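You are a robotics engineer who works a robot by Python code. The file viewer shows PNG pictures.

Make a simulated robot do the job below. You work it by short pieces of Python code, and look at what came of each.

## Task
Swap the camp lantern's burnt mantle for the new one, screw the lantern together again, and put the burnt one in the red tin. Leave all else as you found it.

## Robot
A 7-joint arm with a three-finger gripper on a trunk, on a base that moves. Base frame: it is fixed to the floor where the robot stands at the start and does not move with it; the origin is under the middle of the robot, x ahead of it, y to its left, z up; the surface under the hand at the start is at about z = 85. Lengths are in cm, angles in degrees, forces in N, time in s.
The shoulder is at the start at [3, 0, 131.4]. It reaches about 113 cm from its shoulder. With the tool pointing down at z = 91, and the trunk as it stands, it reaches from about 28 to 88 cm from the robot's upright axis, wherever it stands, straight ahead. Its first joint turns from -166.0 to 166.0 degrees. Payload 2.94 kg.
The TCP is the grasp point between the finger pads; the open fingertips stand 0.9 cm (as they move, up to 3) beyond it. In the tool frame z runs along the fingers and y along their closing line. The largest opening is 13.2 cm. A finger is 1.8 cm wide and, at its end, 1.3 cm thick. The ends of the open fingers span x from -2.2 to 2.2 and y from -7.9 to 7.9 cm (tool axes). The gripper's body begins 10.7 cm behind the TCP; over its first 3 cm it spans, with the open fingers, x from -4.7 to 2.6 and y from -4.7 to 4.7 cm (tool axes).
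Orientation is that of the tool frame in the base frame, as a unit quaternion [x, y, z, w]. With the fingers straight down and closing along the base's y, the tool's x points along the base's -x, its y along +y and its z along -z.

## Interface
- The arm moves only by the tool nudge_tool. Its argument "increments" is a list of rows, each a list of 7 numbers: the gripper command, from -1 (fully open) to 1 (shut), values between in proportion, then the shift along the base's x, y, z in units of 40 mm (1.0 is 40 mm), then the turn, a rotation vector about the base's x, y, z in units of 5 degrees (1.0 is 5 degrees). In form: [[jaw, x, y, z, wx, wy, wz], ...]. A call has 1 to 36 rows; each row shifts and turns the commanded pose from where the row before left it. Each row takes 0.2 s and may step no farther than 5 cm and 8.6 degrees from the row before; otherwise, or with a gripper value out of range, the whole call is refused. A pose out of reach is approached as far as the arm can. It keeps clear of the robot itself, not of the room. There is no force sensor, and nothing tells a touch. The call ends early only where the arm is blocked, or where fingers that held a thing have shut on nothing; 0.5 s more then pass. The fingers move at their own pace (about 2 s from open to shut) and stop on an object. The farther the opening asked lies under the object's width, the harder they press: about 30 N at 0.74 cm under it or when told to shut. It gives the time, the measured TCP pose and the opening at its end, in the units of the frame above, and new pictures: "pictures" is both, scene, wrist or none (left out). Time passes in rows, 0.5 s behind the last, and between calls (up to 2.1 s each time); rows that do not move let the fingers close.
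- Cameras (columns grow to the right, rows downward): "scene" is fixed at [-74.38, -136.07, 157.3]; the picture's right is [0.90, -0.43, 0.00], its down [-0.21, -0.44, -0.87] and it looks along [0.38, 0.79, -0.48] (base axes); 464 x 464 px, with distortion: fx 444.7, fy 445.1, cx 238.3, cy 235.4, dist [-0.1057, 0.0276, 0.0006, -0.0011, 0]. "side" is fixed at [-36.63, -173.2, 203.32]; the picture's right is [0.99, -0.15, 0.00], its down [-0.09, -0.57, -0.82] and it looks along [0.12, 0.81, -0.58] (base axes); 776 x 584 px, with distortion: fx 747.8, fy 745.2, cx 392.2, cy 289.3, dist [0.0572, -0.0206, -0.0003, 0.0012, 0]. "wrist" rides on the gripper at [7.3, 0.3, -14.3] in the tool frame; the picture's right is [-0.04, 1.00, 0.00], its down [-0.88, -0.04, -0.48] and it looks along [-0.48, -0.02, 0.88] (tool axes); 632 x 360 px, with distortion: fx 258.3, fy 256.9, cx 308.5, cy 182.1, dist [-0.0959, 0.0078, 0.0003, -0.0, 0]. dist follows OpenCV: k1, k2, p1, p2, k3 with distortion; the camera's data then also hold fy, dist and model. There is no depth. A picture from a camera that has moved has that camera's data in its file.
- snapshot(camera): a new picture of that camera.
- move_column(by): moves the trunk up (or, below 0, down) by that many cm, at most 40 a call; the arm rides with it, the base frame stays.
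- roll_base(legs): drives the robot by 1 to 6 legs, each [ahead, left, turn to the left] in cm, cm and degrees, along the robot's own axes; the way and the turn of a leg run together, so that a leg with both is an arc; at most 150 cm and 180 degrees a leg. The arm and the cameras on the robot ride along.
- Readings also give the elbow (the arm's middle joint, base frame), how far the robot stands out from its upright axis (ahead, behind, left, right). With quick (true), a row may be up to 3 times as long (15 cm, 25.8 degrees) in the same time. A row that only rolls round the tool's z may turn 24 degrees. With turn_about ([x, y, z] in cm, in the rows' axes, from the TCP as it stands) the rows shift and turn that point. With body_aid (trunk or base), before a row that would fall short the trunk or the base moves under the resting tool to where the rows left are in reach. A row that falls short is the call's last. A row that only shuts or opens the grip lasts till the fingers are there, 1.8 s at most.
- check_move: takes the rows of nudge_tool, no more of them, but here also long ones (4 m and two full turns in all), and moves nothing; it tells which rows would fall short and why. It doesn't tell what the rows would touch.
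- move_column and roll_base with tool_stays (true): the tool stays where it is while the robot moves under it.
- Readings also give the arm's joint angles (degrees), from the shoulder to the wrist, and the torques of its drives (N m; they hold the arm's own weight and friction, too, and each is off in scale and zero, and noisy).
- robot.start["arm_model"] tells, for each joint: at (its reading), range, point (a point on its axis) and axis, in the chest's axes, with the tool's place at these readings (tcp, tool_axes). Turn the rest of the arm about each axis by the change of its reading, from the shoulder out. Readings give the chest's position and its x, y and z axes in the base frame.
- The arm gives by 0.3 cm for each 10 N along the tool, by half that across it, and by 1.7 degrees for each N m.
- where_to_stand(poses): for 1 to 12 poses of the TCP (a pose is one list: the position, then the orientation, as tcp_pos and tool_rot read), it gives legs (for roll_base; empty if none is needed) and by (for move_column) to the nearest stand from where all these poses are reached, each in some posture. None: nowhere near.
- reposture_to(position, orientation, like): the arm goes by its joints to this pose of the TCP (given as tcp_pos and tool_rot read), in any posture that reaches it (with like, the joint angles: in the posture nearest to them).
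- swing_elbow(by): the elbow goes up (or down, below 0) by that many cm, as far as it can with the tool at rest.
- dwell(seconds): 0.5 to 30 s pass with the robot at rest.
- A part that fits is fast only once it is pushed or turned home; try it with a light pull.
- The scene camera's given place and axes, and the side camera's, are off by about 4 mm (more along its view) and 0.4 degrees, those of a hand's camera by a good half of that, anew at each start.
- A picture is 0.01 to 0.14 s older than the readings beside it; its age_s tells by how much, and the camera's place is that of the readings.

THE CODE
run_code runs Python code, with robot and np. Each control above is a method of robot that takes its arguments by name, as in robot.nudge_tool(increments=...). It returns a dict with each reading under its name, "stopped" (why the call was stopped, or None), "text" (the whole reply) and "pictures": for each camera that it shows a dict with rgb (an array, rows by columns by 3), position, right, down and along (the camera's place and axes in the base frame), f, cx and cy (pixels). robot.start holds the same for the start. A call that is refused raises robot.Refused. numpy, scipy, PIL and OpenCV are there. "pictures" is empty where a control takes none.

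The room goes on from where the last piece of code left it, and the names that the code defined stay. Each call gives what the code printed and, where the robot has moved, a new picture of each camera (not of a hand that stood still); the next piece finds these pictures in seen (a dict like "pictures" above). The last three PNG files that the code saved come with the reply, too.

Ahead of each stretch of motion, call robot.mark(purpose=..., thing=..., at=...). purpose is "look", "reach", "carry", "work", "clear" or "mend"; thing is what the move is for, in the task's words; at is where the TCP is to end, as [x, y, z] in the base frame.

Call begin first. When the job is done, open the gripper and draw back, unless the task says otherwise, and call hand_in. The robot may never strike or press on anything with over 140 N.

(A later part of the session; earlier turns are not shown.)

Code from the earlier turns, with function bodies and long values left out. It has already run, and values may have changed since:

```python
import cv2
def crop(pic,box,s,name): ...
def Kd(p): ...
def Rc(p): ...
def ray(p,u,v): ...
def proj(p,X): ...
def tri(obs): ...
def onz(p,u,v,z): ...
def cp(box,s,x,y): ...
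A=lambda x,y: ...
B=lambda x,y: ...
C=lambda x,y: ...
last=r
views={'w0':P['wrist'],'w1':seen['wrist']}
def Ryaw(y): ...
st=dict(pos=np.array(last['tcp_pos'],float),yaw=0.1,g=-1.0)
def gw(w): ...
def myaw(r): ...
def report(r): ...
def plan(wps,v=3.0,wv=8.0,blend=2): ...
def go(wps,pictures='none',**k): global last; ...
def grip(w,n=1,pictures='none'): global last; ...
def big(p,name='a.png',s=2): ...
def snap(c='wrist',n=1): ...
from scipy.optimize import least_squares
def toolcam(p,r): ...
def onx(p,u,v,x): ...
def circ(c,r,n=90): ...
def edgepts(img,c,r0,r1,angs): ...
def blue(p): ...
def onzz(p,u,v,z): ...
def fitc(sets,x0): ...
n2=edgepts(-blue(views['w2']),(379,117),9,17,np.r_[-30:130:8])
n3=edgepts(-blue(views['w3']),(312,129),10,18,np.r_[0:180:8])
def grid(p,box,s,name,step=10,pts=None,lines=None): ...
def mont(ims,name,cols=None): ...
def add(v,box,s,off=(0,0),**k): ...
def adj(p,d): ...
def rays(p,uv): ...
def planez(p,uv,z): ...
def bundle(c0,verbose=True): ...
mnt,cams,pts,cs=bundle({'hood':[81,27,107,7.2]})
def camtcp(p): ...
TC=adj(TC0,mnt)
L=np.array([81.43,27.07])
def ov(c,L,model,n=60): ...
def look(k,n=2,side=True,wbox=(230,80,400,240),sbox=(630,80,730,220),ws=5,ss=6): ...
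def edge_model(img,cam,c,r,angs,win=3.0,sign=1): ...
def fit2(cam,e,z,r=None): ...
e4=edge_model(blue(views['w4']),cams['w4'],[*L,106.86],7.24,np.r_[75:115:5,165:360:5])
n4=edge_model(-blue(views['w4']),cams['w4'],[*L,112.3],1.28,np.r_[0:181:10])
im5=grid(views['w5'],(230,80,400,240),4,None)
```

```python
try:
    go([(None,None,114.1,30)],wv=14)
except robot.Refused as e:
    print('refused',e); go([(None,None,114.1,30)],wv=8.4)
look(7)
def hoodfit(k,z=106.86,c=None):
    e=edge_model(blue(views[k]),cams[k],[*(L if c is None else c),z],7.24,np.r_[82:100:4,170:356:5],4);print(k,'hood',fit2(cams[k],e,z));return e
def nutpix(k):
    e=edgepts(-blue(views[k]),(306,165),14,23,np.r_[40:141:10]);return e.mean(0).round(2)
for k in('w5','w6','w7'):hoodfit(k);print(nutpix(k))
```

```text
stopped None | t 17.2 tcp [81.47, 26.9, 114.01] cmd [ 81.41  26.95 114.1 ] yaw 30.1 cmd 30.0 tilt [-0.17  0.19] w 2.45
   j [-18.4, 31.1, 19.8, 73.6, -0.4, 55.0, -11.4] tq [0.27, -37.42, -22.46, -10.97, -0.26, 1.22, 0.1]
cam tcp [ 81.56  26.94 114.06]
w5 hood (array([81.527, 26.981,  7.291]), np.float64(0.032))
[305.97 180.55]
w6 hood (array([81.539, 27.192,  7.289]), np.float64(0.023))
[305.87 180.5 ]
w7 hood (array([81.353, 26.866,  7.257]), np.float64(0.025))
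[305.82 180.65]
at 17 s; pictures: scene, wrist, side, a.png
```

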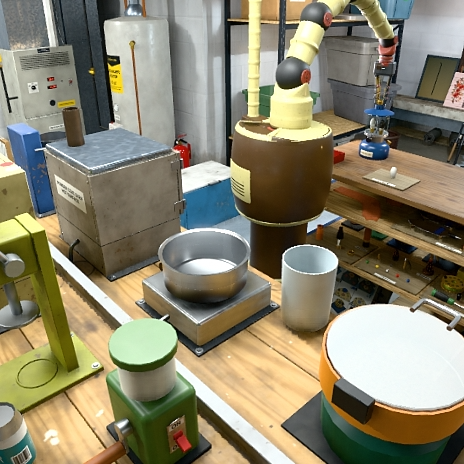

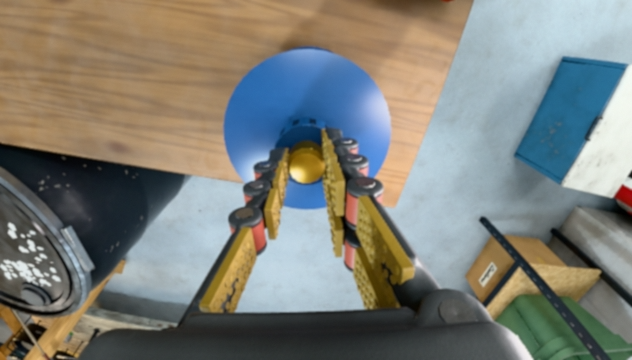

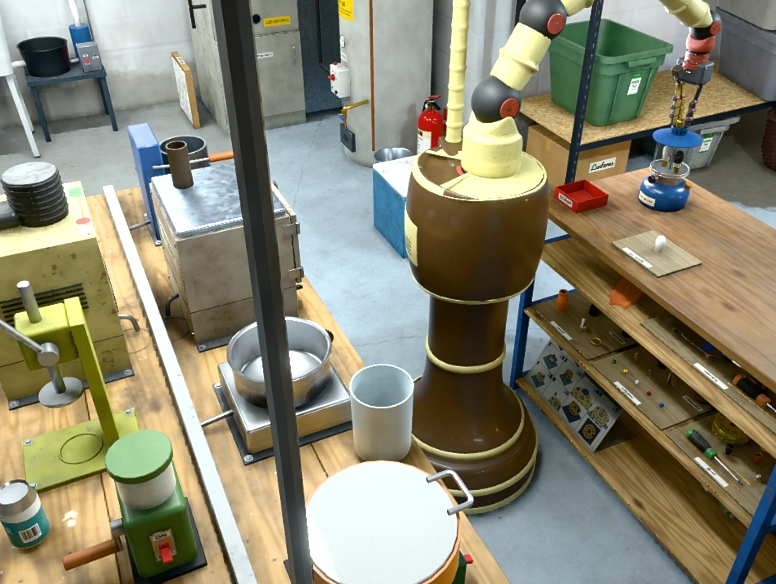

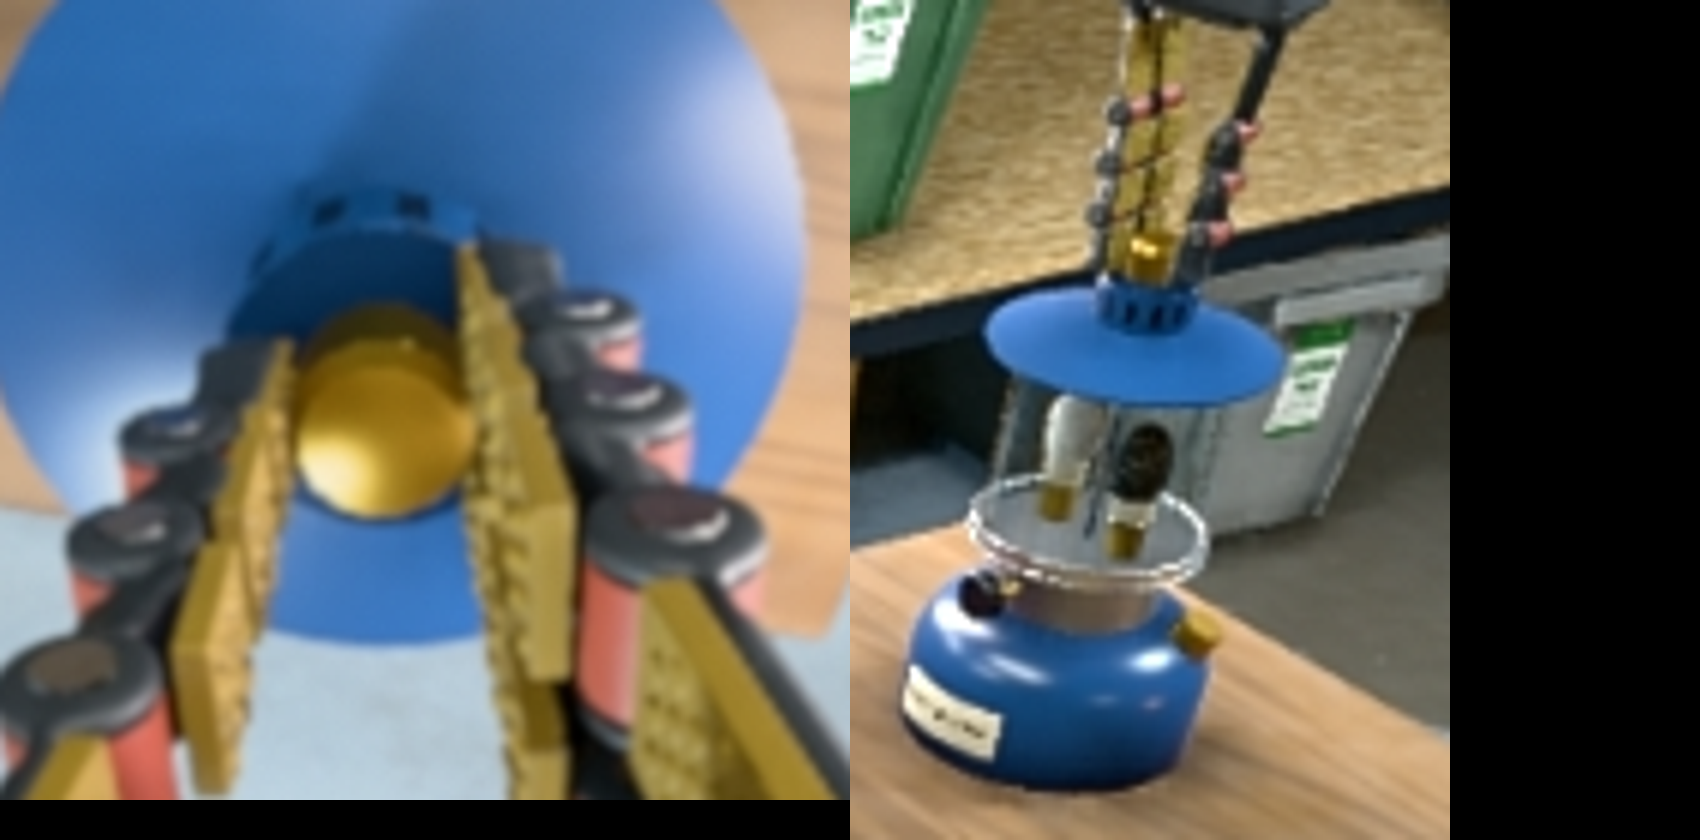

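```python
go([(81.43,26.97,114.2,187)],wv=14)
look(8)
def fit3(cam,e,r,x0):
    s=least_squares(lambda x:np.linalg.norm(planez(cam,e,x[2])[:,:2]-x[:2],axis=1)-r,x0,loss='soft_l1',f_scale=0.02);return s.x.round(3),np.abs(s.fun).mean().round(3)
def hoodrel(k,x0=(0,0,7.1)):
    e=edge_model(blue(views[k]),TC,x0,7.24,np.r_[82:100:2,170:240:3,300:356:3],4);return fit3(TC,e,7.24,x0)
for k in('w4','w5','w6','w7','w8'):print(k,hoodrel(k),nutpix(k))
```

```text
stopped None | t 20.2 tcp [81.3, 26.9, 114.16] cmd [ 81.43  26.97 114.2 ] yaw 187.0 cmd 187.0 tilt [ 0.14 -0.45] w 2.45
   j [-18.2, 30.8, 20.4, 73.3, 0.5, 55.1, -169.2] tq [1.16, -39.0, -25.29, -14.81, -1.07, -0.25, 0.21]
cam tcp [ 81.32  26.98 114.12]
w4 (array([0.16 , 0.145, 6.992]), np.float64(0.012)) [306.34 181.33]
w5 (array([0.205, 0.069, 7.044]), np.float64(0.012)) [305.97 180.55]
w6 (array([0.224, 0.087, 7.05 ]), np.float64(0.015)) [305.87 180.5 ]
w7 (array([0.197, 0.109, 7.155]), np.float64(0.013)) [305.82 180.65]
w8 (array([0.183, 0.084, 7.112]), np.float64(0.017)) [306.02 180.42]
at 20 s; pictures: scene, wrist, side, a.png
```

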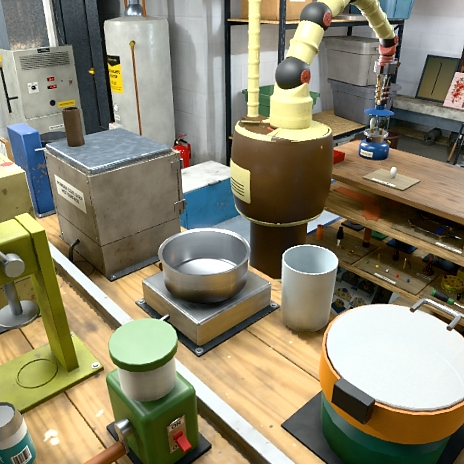

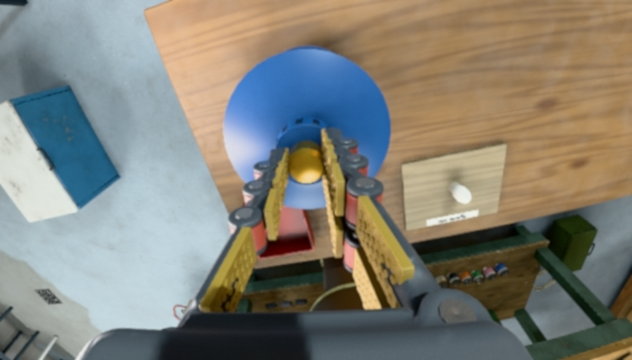

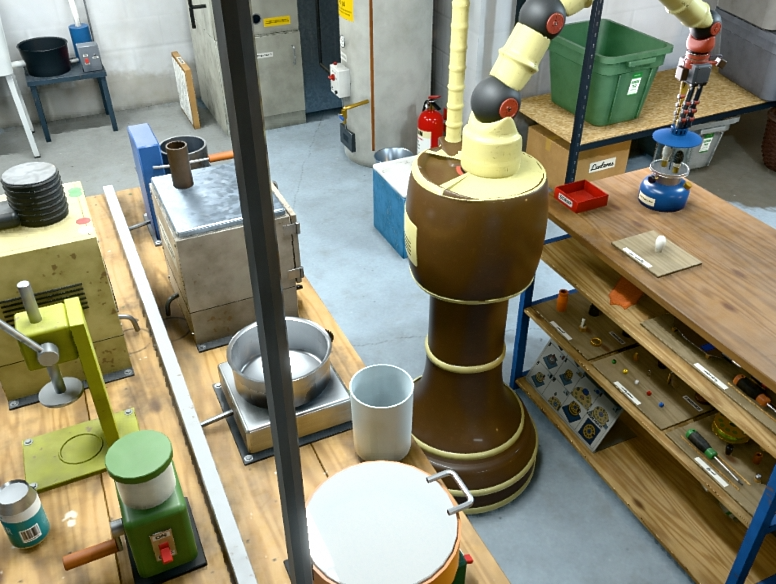

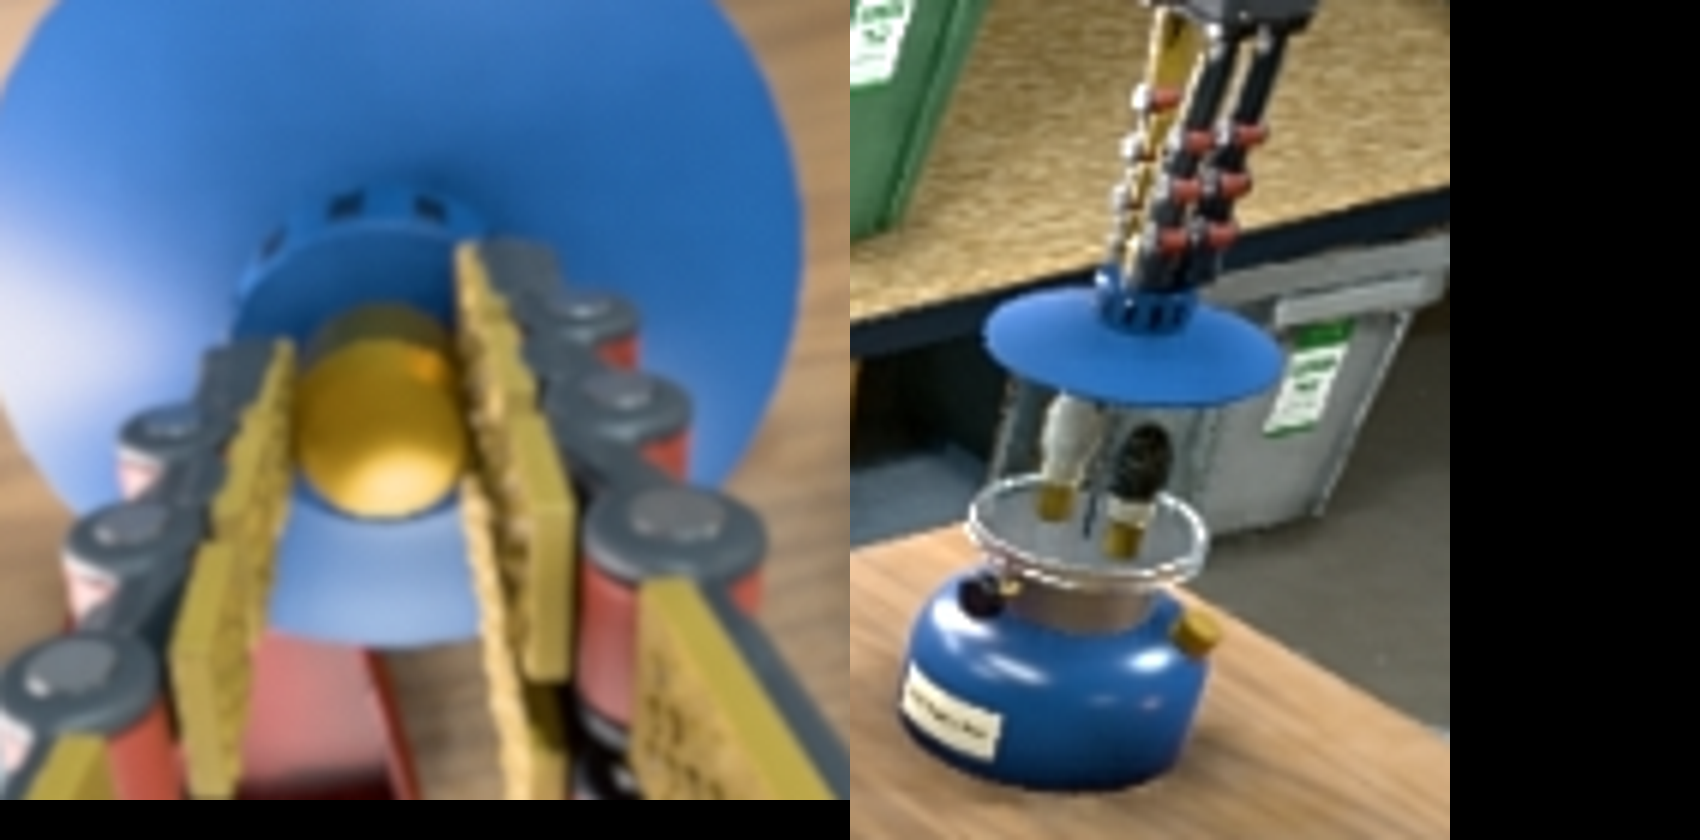

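```python
def run(rows,pictures='none'):
    global last
    last=robot.nudge_tool(increments=rows,pictures=pictures);report(last)
    if last['stopped']: print(last['text']); raise RuntimeError('stopped')
def seg(wps,**k):
    rows,cur,g=plan(wps,**k);st.update(pos=cur[:3].copy(),yaw=cur[3],g=g);return rows
def grow(w,n=1): st['g']=gw(w);return [[st['g'],0,0,0,0,0,0]]*n
run(grow(3.8)+seg([(81.38,26.95,114.0,-151)],wv=22)+grow(1.6,2))
look(9);print(hoodrel('w9'),nutpix('w9'))
run(seg([(None,None,114.12,150),(None,None,114.3,187)],wv=16))
look(10);print(hoodrel('w10'),nutpix('w10'))
```

```text
stopped None | t 26.2 tcp [81.3, 26.96, 114.13] cmd [ 81.38  26.95 114.  ] yaw -151.1 cmd -151.0 tilt [ 0.17 -0.19] w 2.45
   j [-18.2, 30.7, 21.3, 72.2, 0.4, 55.7, 169.2] tq [0.71, -35.37, -22.84, -12.71, -0.73, -0.16, 0.16]
cam tcp [ 81.31  27.05 114.29]
(array([0.142, 0.076, 7.223]), np.float64(0.013)) [305.94 180.85]
stopped None | t 31.2 tcp [81.27, 26.94, 114.14] cmd [ 81.38  26.95 114.3 ] yaw 187.2 cmd 187.0 tilt [-0.21 -0.36] w 2.45
   j [-18.2, 29.9, 22.2, 72.0, 0.4, 55.3, -169.1] tq [0.92, -39.27, -25.37, -13.65, -0.72, -0.48, 0.21]
cam tcp [ 81.34  27.03 114.45]
(array([0.079, 0.087, 7.257]), np.float64(0.021)) [306.07 180.65]
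at 31 s; pictures: scene, wrist, side, a.png
```

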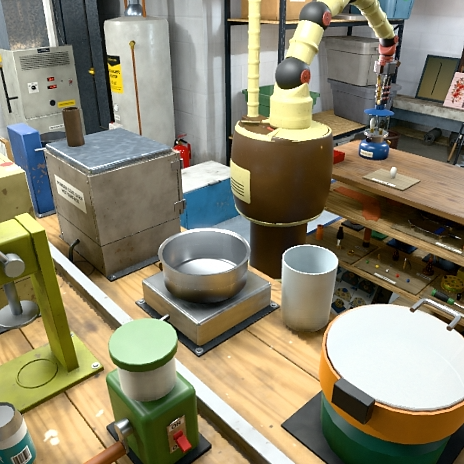

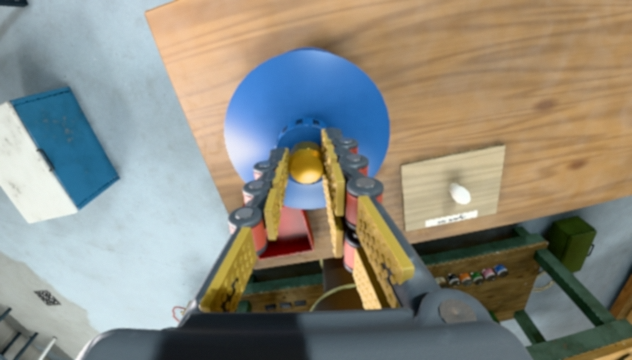

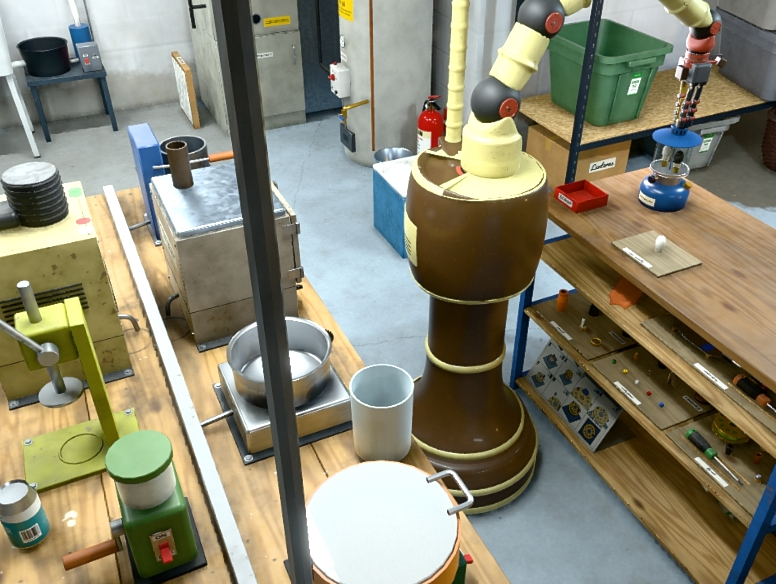

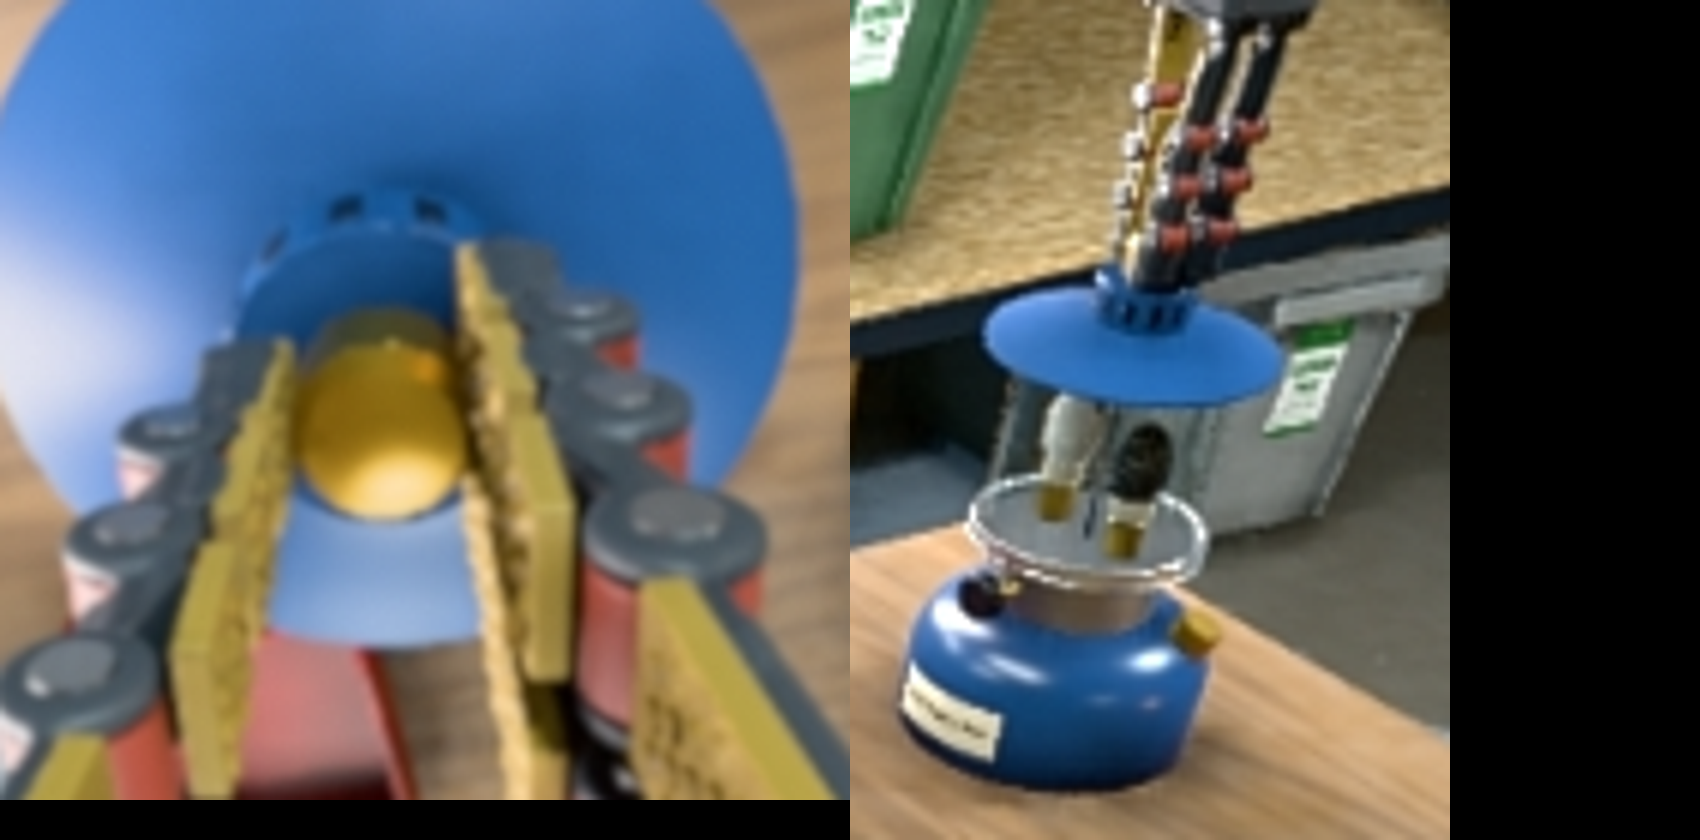

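```python
def shift(k,box=(638,178,692,214),ref='s3'):
    g=lambda p:cv2.cvtColor(p['rgb'],cv2.COLOR_RGB2GRAY).astype(np.float32)[box[1]:box[3],box[0]:box[2]]
    _,M=cv2.findTransformECC(g(views[ref]),g(views[k]),np.eye(2,3,dtype=np.float32),cv2.MOTION_TRANSLATION,(3,100,1e-6),None,1);return M[:,2].round(2)
for k in range(4,11):print(k,shift('s%d'%k),shift('s%d'%k,(637,189,660,209)))
run(grow(3.8)+seg([(81.38,26.97,114.1,-151)],wv=22)+grow(1.6,2))
look(11);print(hoodrel('w11'),nutpix('w11'),shift('s11'))
run(seg([(None,None,114.22,150),(None,None,114.4,187)],wv=16))
look(12);print(hoodrel('w12'),nutpix('w12'),shift('s12'))
```

```text
4 [-0. -0.] [-0.01 -0.01]
5 [ 0. -0.] [ 0. -0.]
6 [0.01 0.  ] [ 0. -0.]
7 [-0.01 -0.01] [-0.02 -0.03]
8 [-0.17  0.02] [-0.15  0.05]
9 [-0.19  0.04] [-0.15  0.08]
10 [-0.14  0.02] [-0.12  0.07]
stopped None | t 37.2 tcp [81.29, 26.97, 114.3] cmd [ 81.38  26.97 114.1 ] yaw -150.8 cmd -151.0 tilt [ 0.2 -0.3] w 2.48
   j [-18.2, 31.1, 19.9, 73.1, 0.5, 55.6, 168.7] tq [0.09, -36.22, -22.07, -11.52, -0.75, -0.26, 0.2]
cam tcp [ 81.37  27.14 114.31]
(array([0.073, 0.078, 7.442]), np.float64(0.013)) [305.9  180.68] [-0.18  0.05]
stopped None | t 42.2 tcp [81.32, 26.95, 114.48] cmd [ 81.38  26.97 114.4 ] yaw 186.9 cmd 187.0 tilt [0.34 0.14] w 2.45
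   j [-18.3, 30.6, 21.0, 72.2, 0.2, 56.1, -168.6] tq [-0.46, -39.53, -25.0, -13.72, -0.44, -0.7, 0.22]
cam tcp [ 81.37  26.96 114.5 ]
(array([0.148, 0.042, 7.491]), np.float64(0.018)) [305.99 180.08] [-0.16  0.06]
at 42 s; pictures: scene, wrist, side, a.png
```

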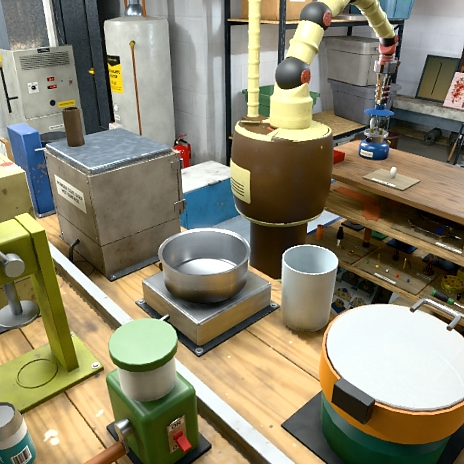

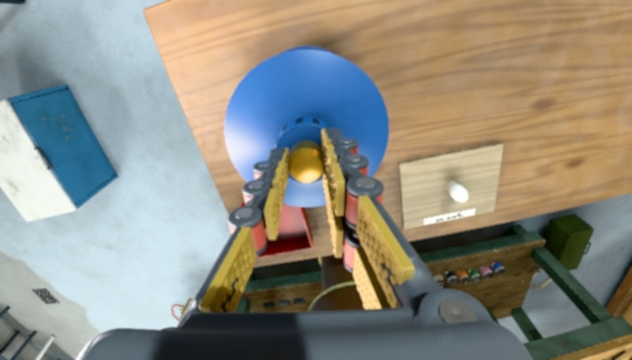

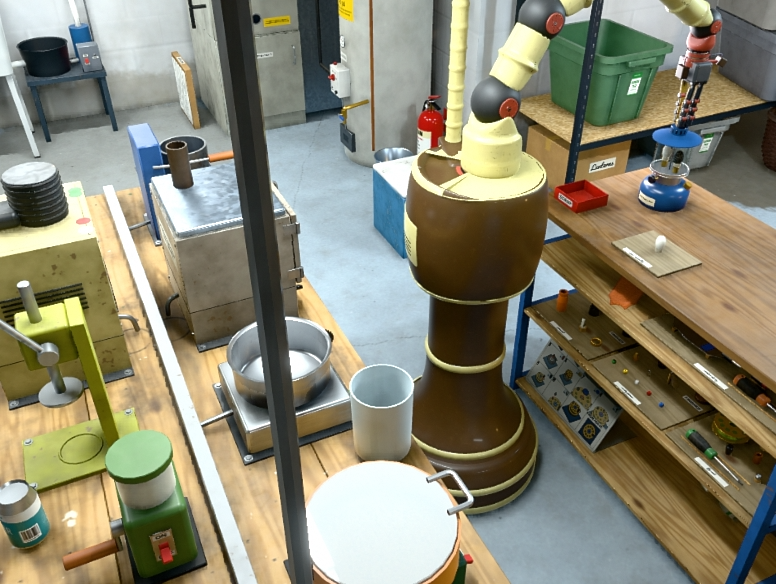

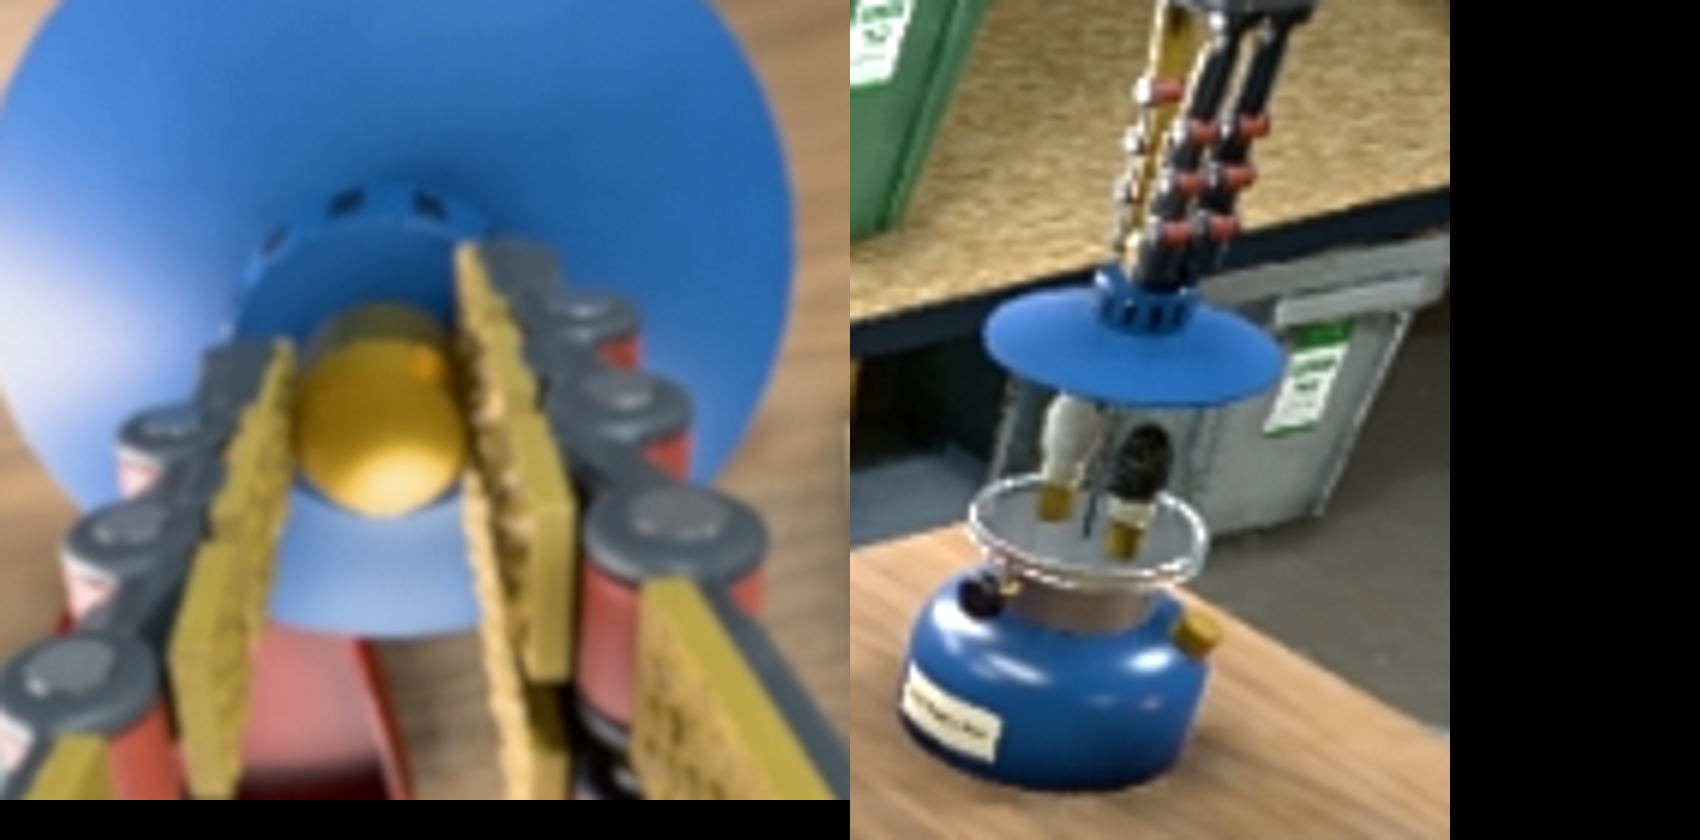

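```python
run(seg([(None,None,114.75,None)],v=0.2,blend=1))
look(13);print(hoodrel('w13',(0,0,7.6)),nutpix('w13'),shift('s13'))
```

```text
stopped None | t 42.7 tcp [81.32, 26.95, 114.48] cmd [ 81.38  26.97 114.75] yaw 186.9 cmd 187.0 tilt [0.34 0.14] w 2.45
   j [-18.3, 30.4, 21.1, 72.5, 0.2, 56.0, -168.6] tq [0.52, -43.37, -28.14, -15.81, -0.43, -0.28, 0.14]
cam tcp [ 81.37  26.97 114.5 ]
(array([0.157, 0.046, 7.507]), np.float64(0.018)) [306.   180.07] [-0.16  0.06]
at 43 s; pictures: scene, wrist, side, a.png
```

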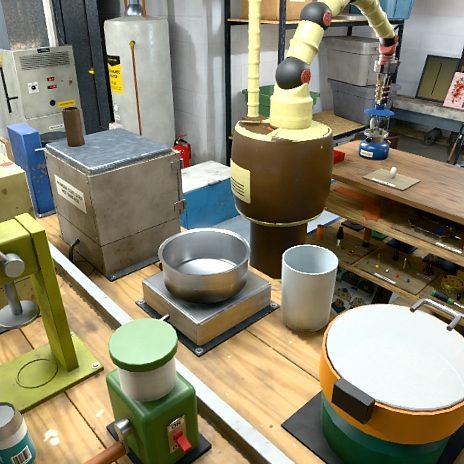

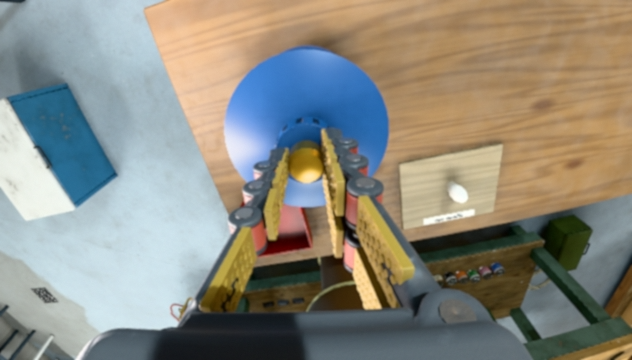

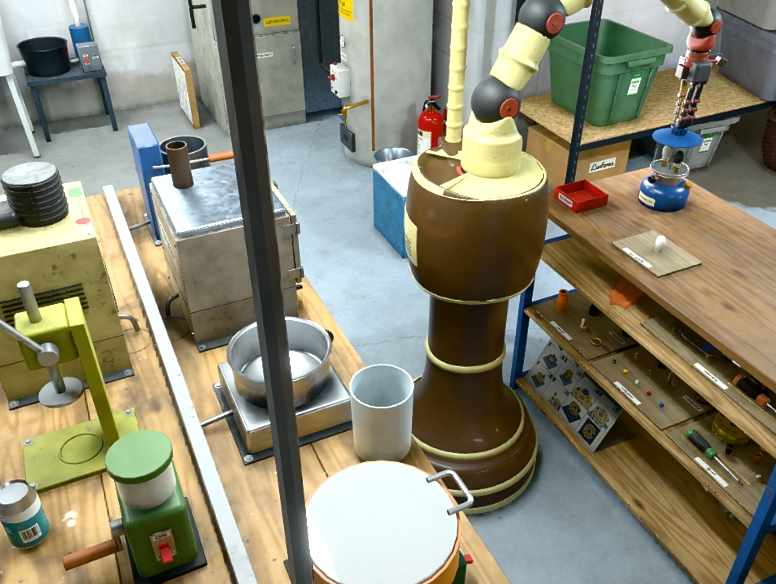

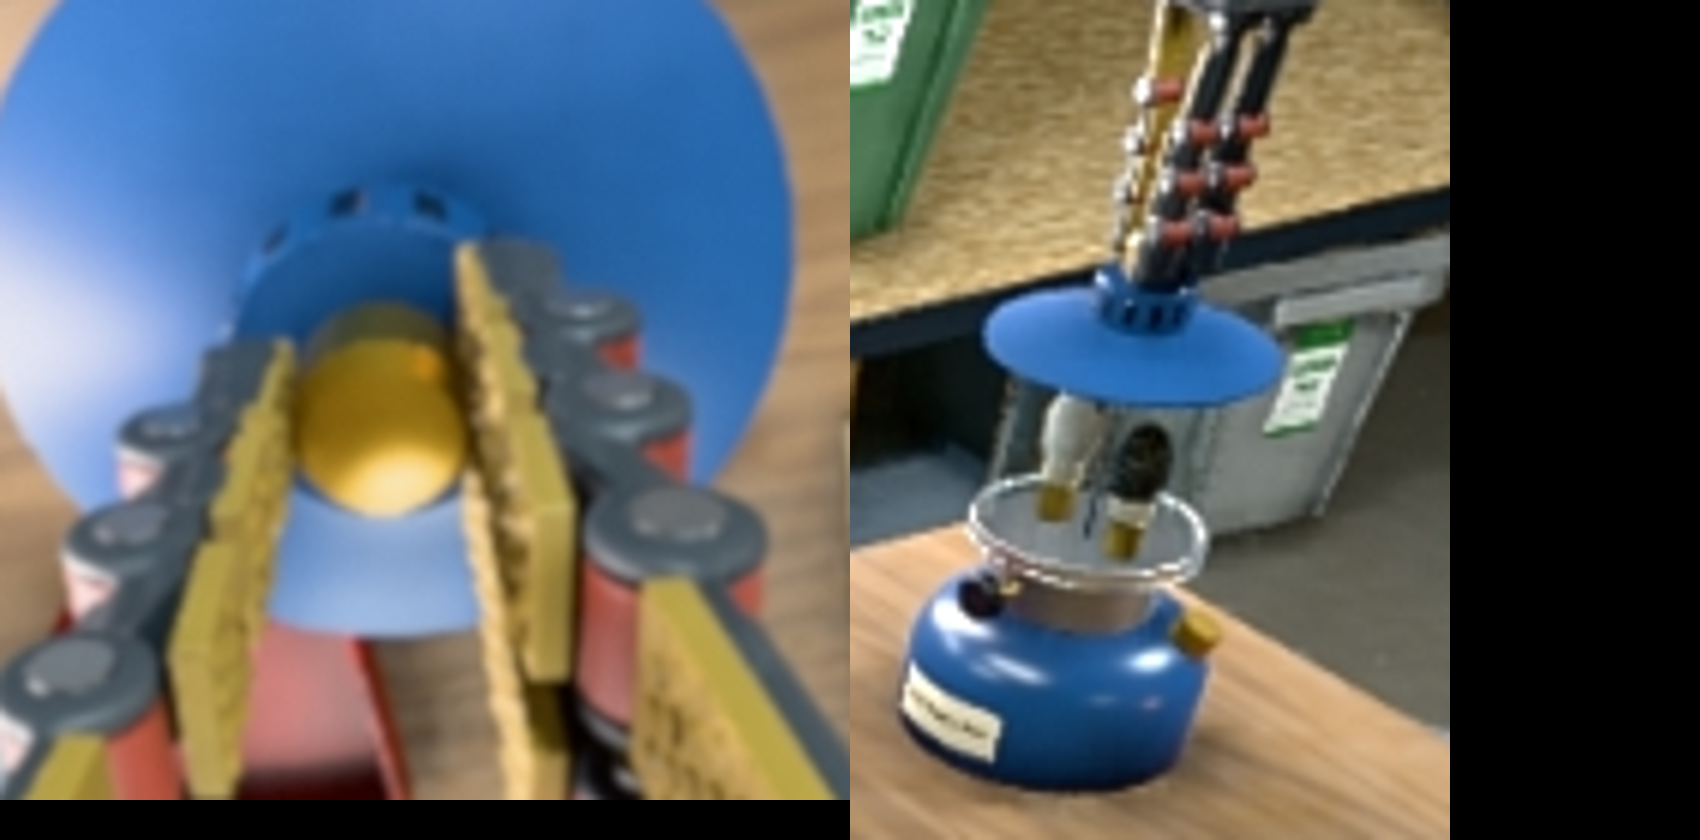

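```python
run(seg([(None,None,114.35,None)],blend=1)+grow(3.8)+seg([(81.38,26.97,114.2,-151)],wv=22)+grow(1.6,2))
look(14);print(hoodrel('w14',(0,0,7.5)),nutpix('w14'),shift('s14'))
run(seg([(None,None,114.35,150),(None,None,114.7,187)],wv=16))
look(15);print(hoodrel('w15',(0,0,7.6)),nutpix('w15'),shift('s15'))
mont([grid(views[k],(662,105,700,145),10,None) for k in('s5','s9','s11','s14')],'b.png')
```

```text
stopped None | t 48.6 tcp [81.31, 27.01, 114.32] cmd [ 81.38  26.97 114.2 ] yaw -151.2 cmd -151.0 tilt [ 0. -0.] w 2.49
   j [-18.3, 30.1, 21.9, 71.9, 0.2, 55.8, 169.5] tq [0.7, -37.46, -23.38, -12.62, -0.77, 0.0, 0.11]
cam tcp [ 81.3   27.04 114.42]
(array([0.104, 0.068, 7.449]), np.float64(0.014)) [305.97 180.74] [-0.14  0.06]
stopped None | t 53.7 tcp [81.46, 26.9, 114.92] cmd [ 81.38  26.97 114.7 ] yaw 186.8 cmd 187.0 tilt [-0.01  0.11] w 2.49
   j [-18.3, 29.6, 22.3, 71.3, 0.0, 56.4, -168.5] tq [1.44, -36.54, -22.92, -12.51, -0.57, 0.11, 0.09]
cam tcp [ 81.43  27.03 115.03]
(array([0.06 , 0.01 , 7.989]), np.float64(0.017)) [306.08 180.42] [-0.15  0.04]
at 54 s; pictures: scene, wrist, side, a.png, b.png
```

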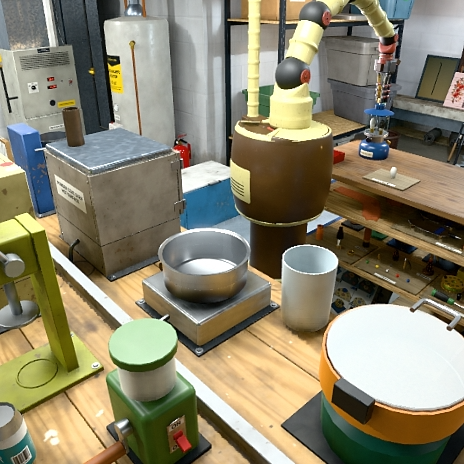

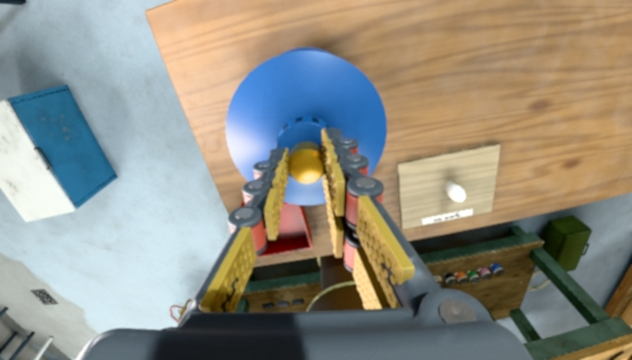

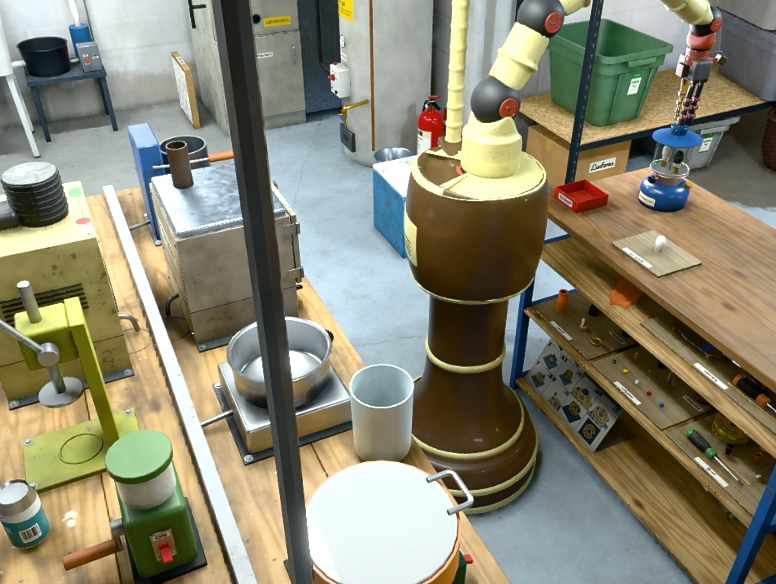

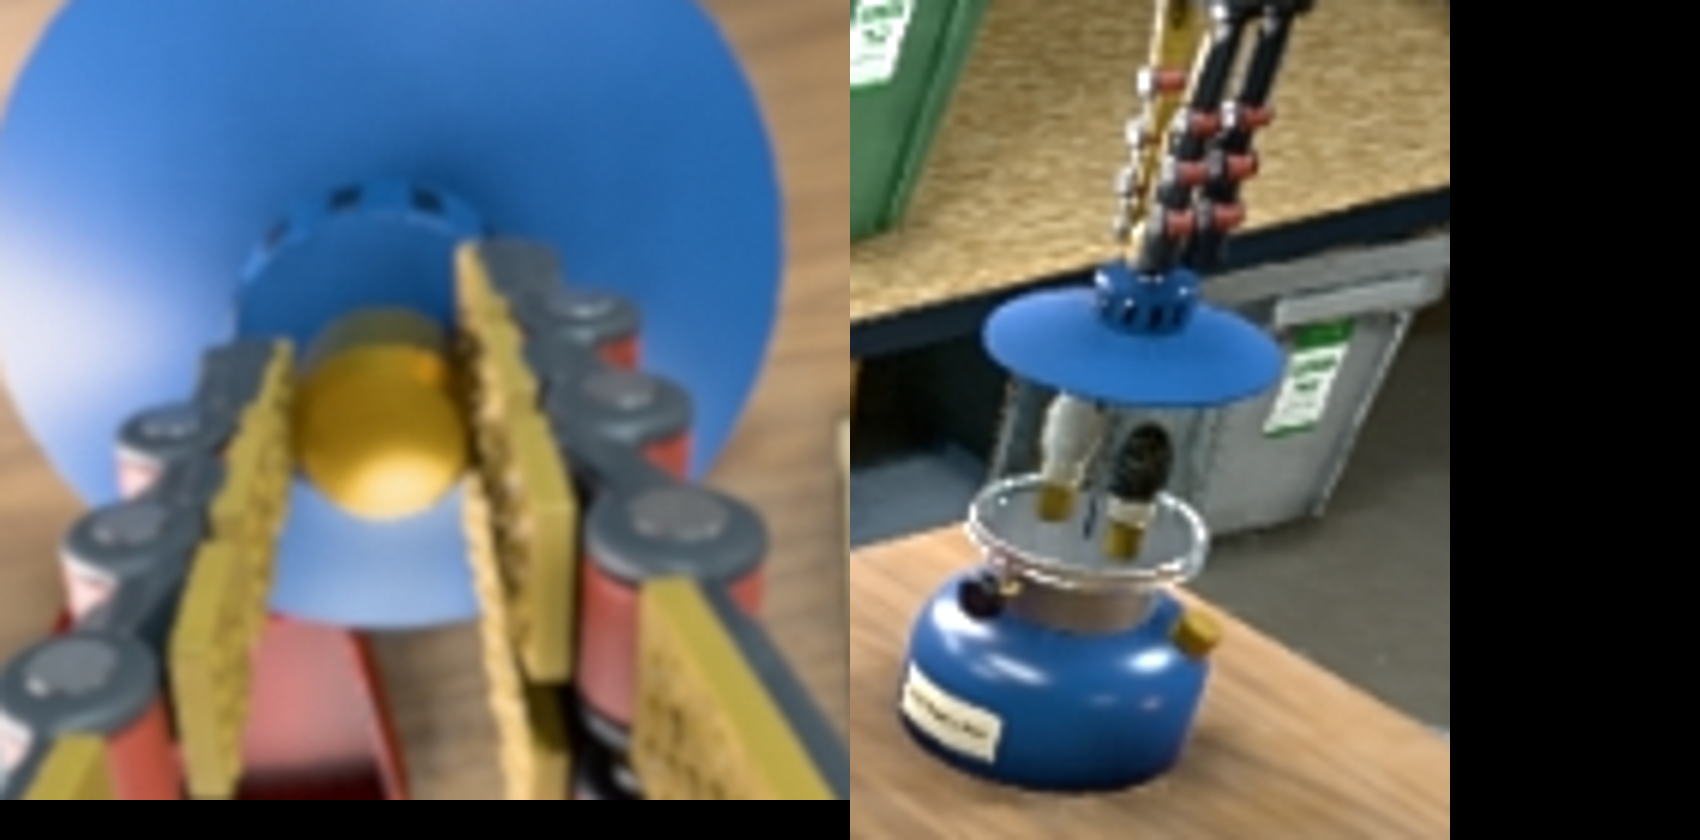

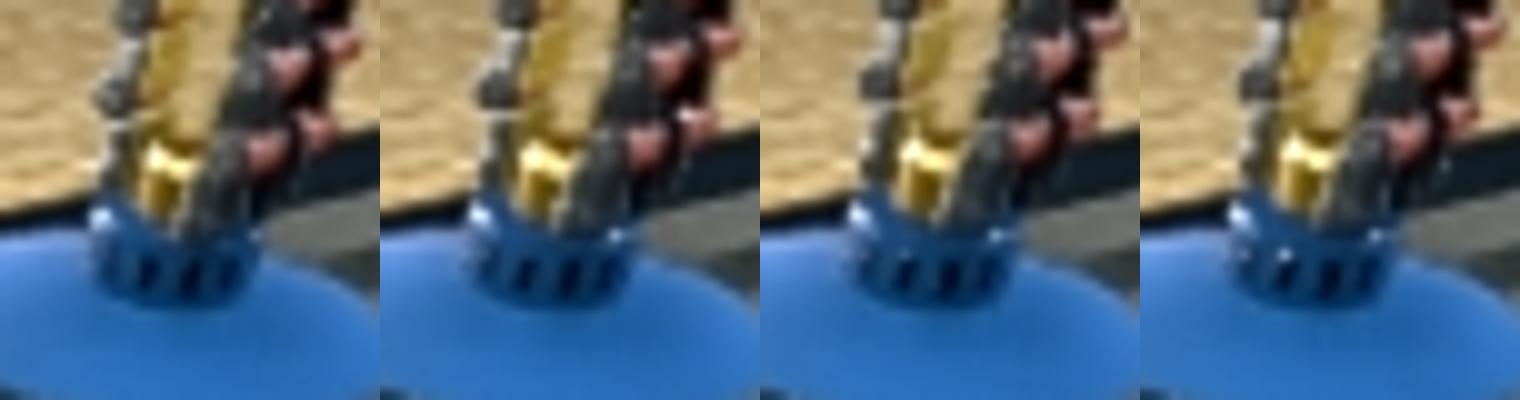

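```python
st['pos'][2]+=0.22
robot.mark(purpose="carry",thing="the lantern's top nut, to the table",at=[68,17,88.45])
go([(None,None,117.5,None,None,1.3),(75,21.5,117.5,150)])
look(16,wbox=(280,40,480,240),ws=5)
```

```text
stopped None | t 55.8 tcp [74.97, 21.43, 117.71] cmd [ 75.   21.5 117.5] yaw 150.0 cmd 150.0 tilt [0.06 0.22] w 2.49
   j [-15.5, 18.5, 23.2, 85.6, -0.3, 52.5, -134.3] tq [-1.7, -31.25, -18.52, -11.85, -0.15, 0.18, 0.13]
cam tcp [ 74.93  21.68 117.81]
at 56 s; pictures: scene, wrist, side, a.png
```

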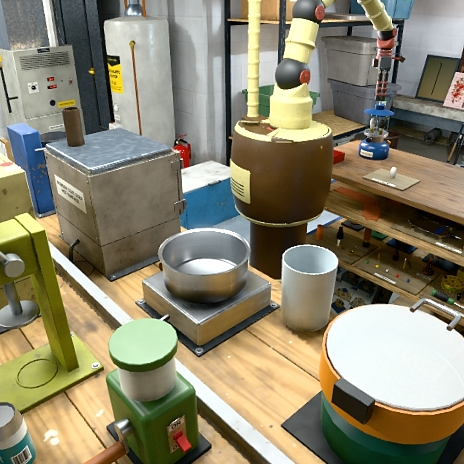

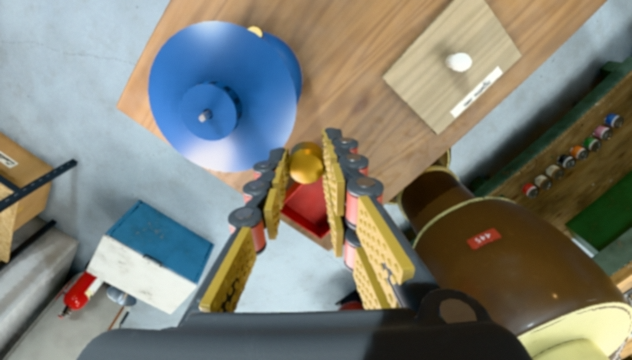

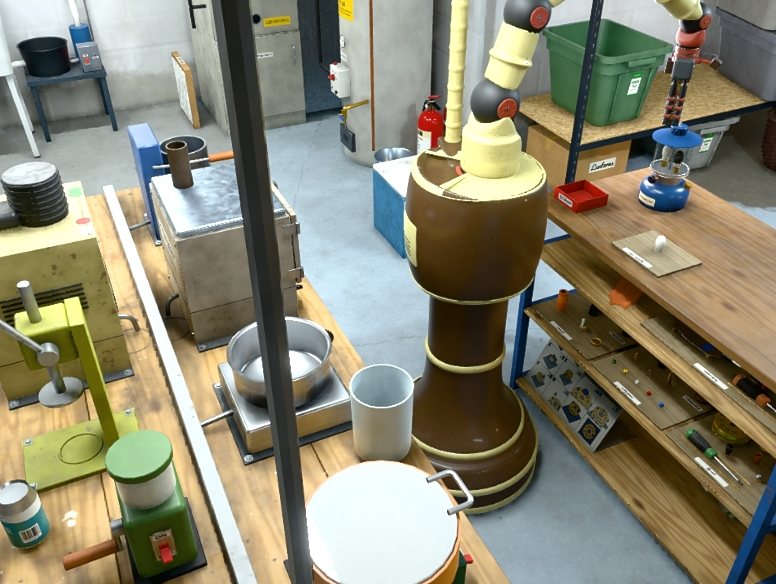

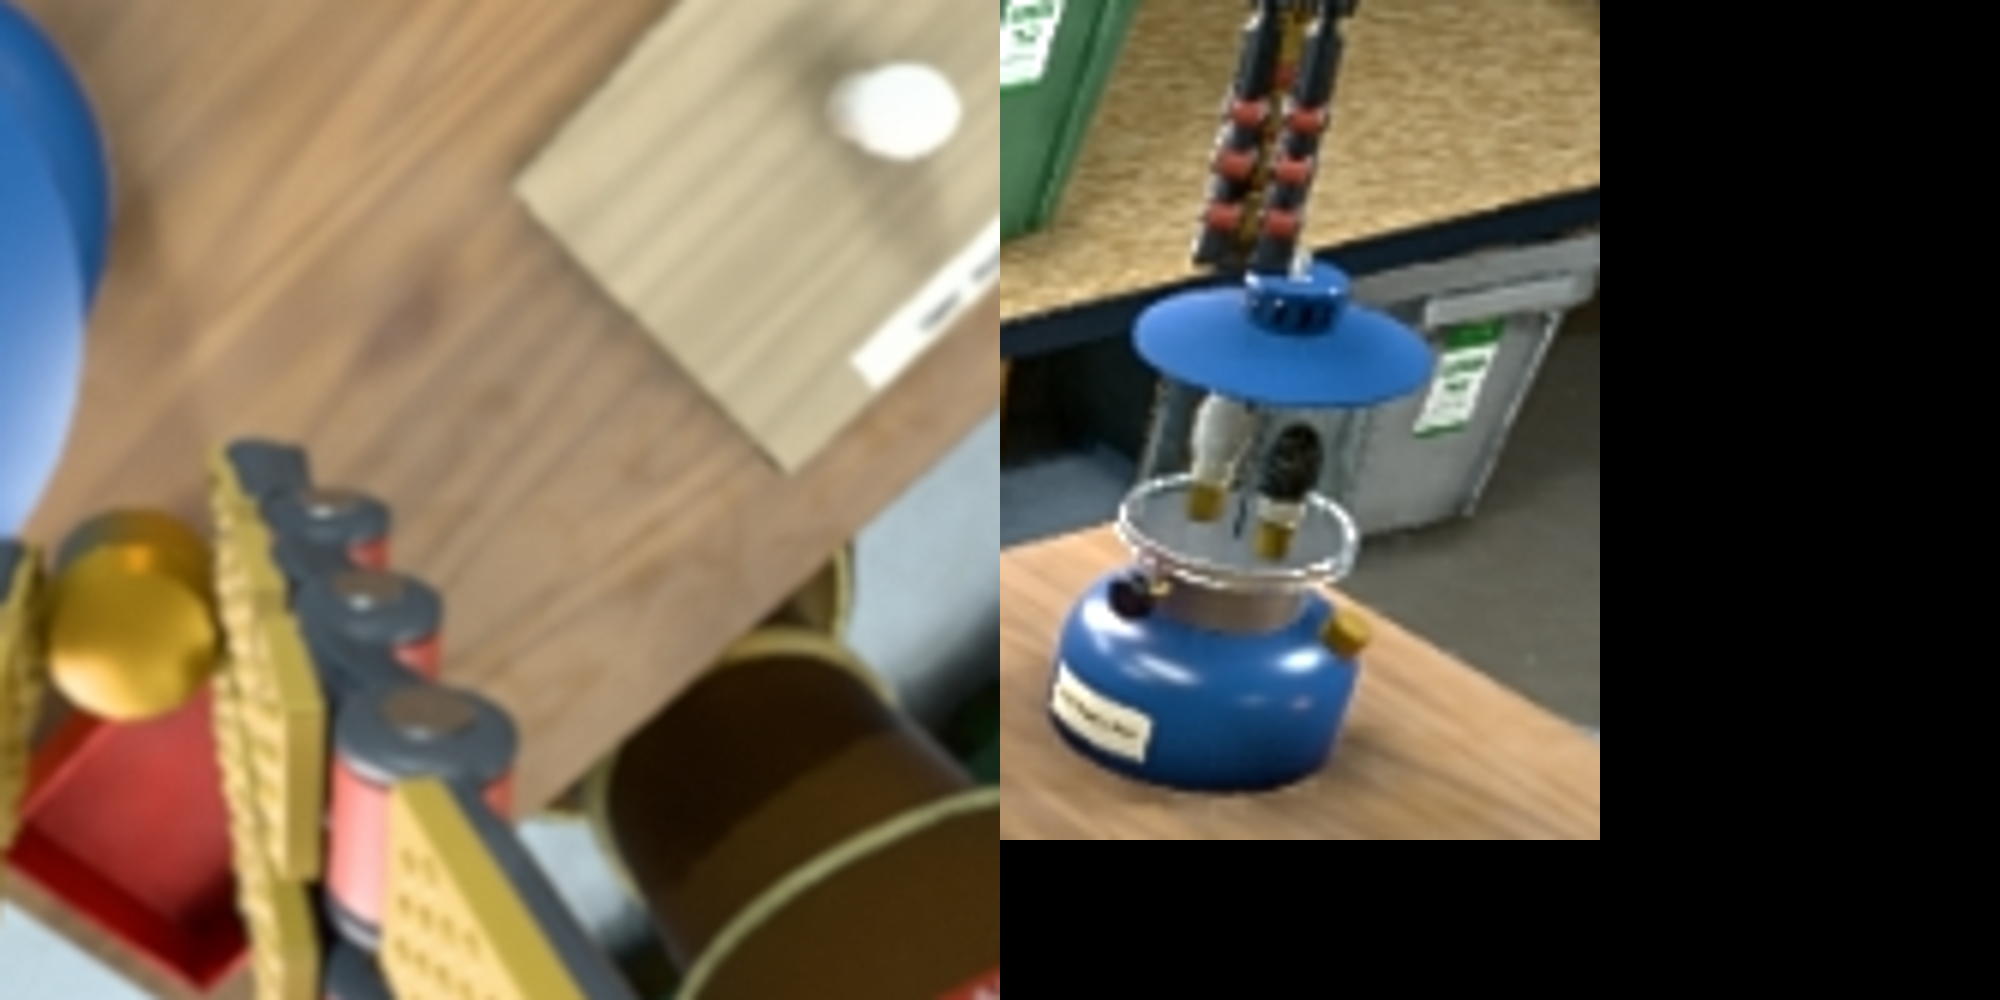

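```python
grid(views['w16'],(140,10,310,180),6,'b.png')
st['pos'][2]+=0.2
go([(68,16,113,135),(67,15.5,105,120),(67,15.5,93,120),(67,15.5,89.3,120,None,1.5)],v=3.5)
look(17,sbox=(600,150,700,260),ss=7)
```

```text
stopped None | t 59.4 tcp [67.15, 15.6, 89.22] cmd [67.  15.5 89.3] yaw 119.9 cmd 120.0 tilt [0.06 0.1 ] w 2.43
   j [-11.5, 31.9, 38.8, 90.4, -0.3, 18.7, -108.2] tq [-1.65, -31.01, -17.52, -4.97, -0.01, 0.18, 0.14]
cam tcp [67.29 15.69 89.36]
at 59 s; pictures: scene, wrist, side, b.png, a.png
```

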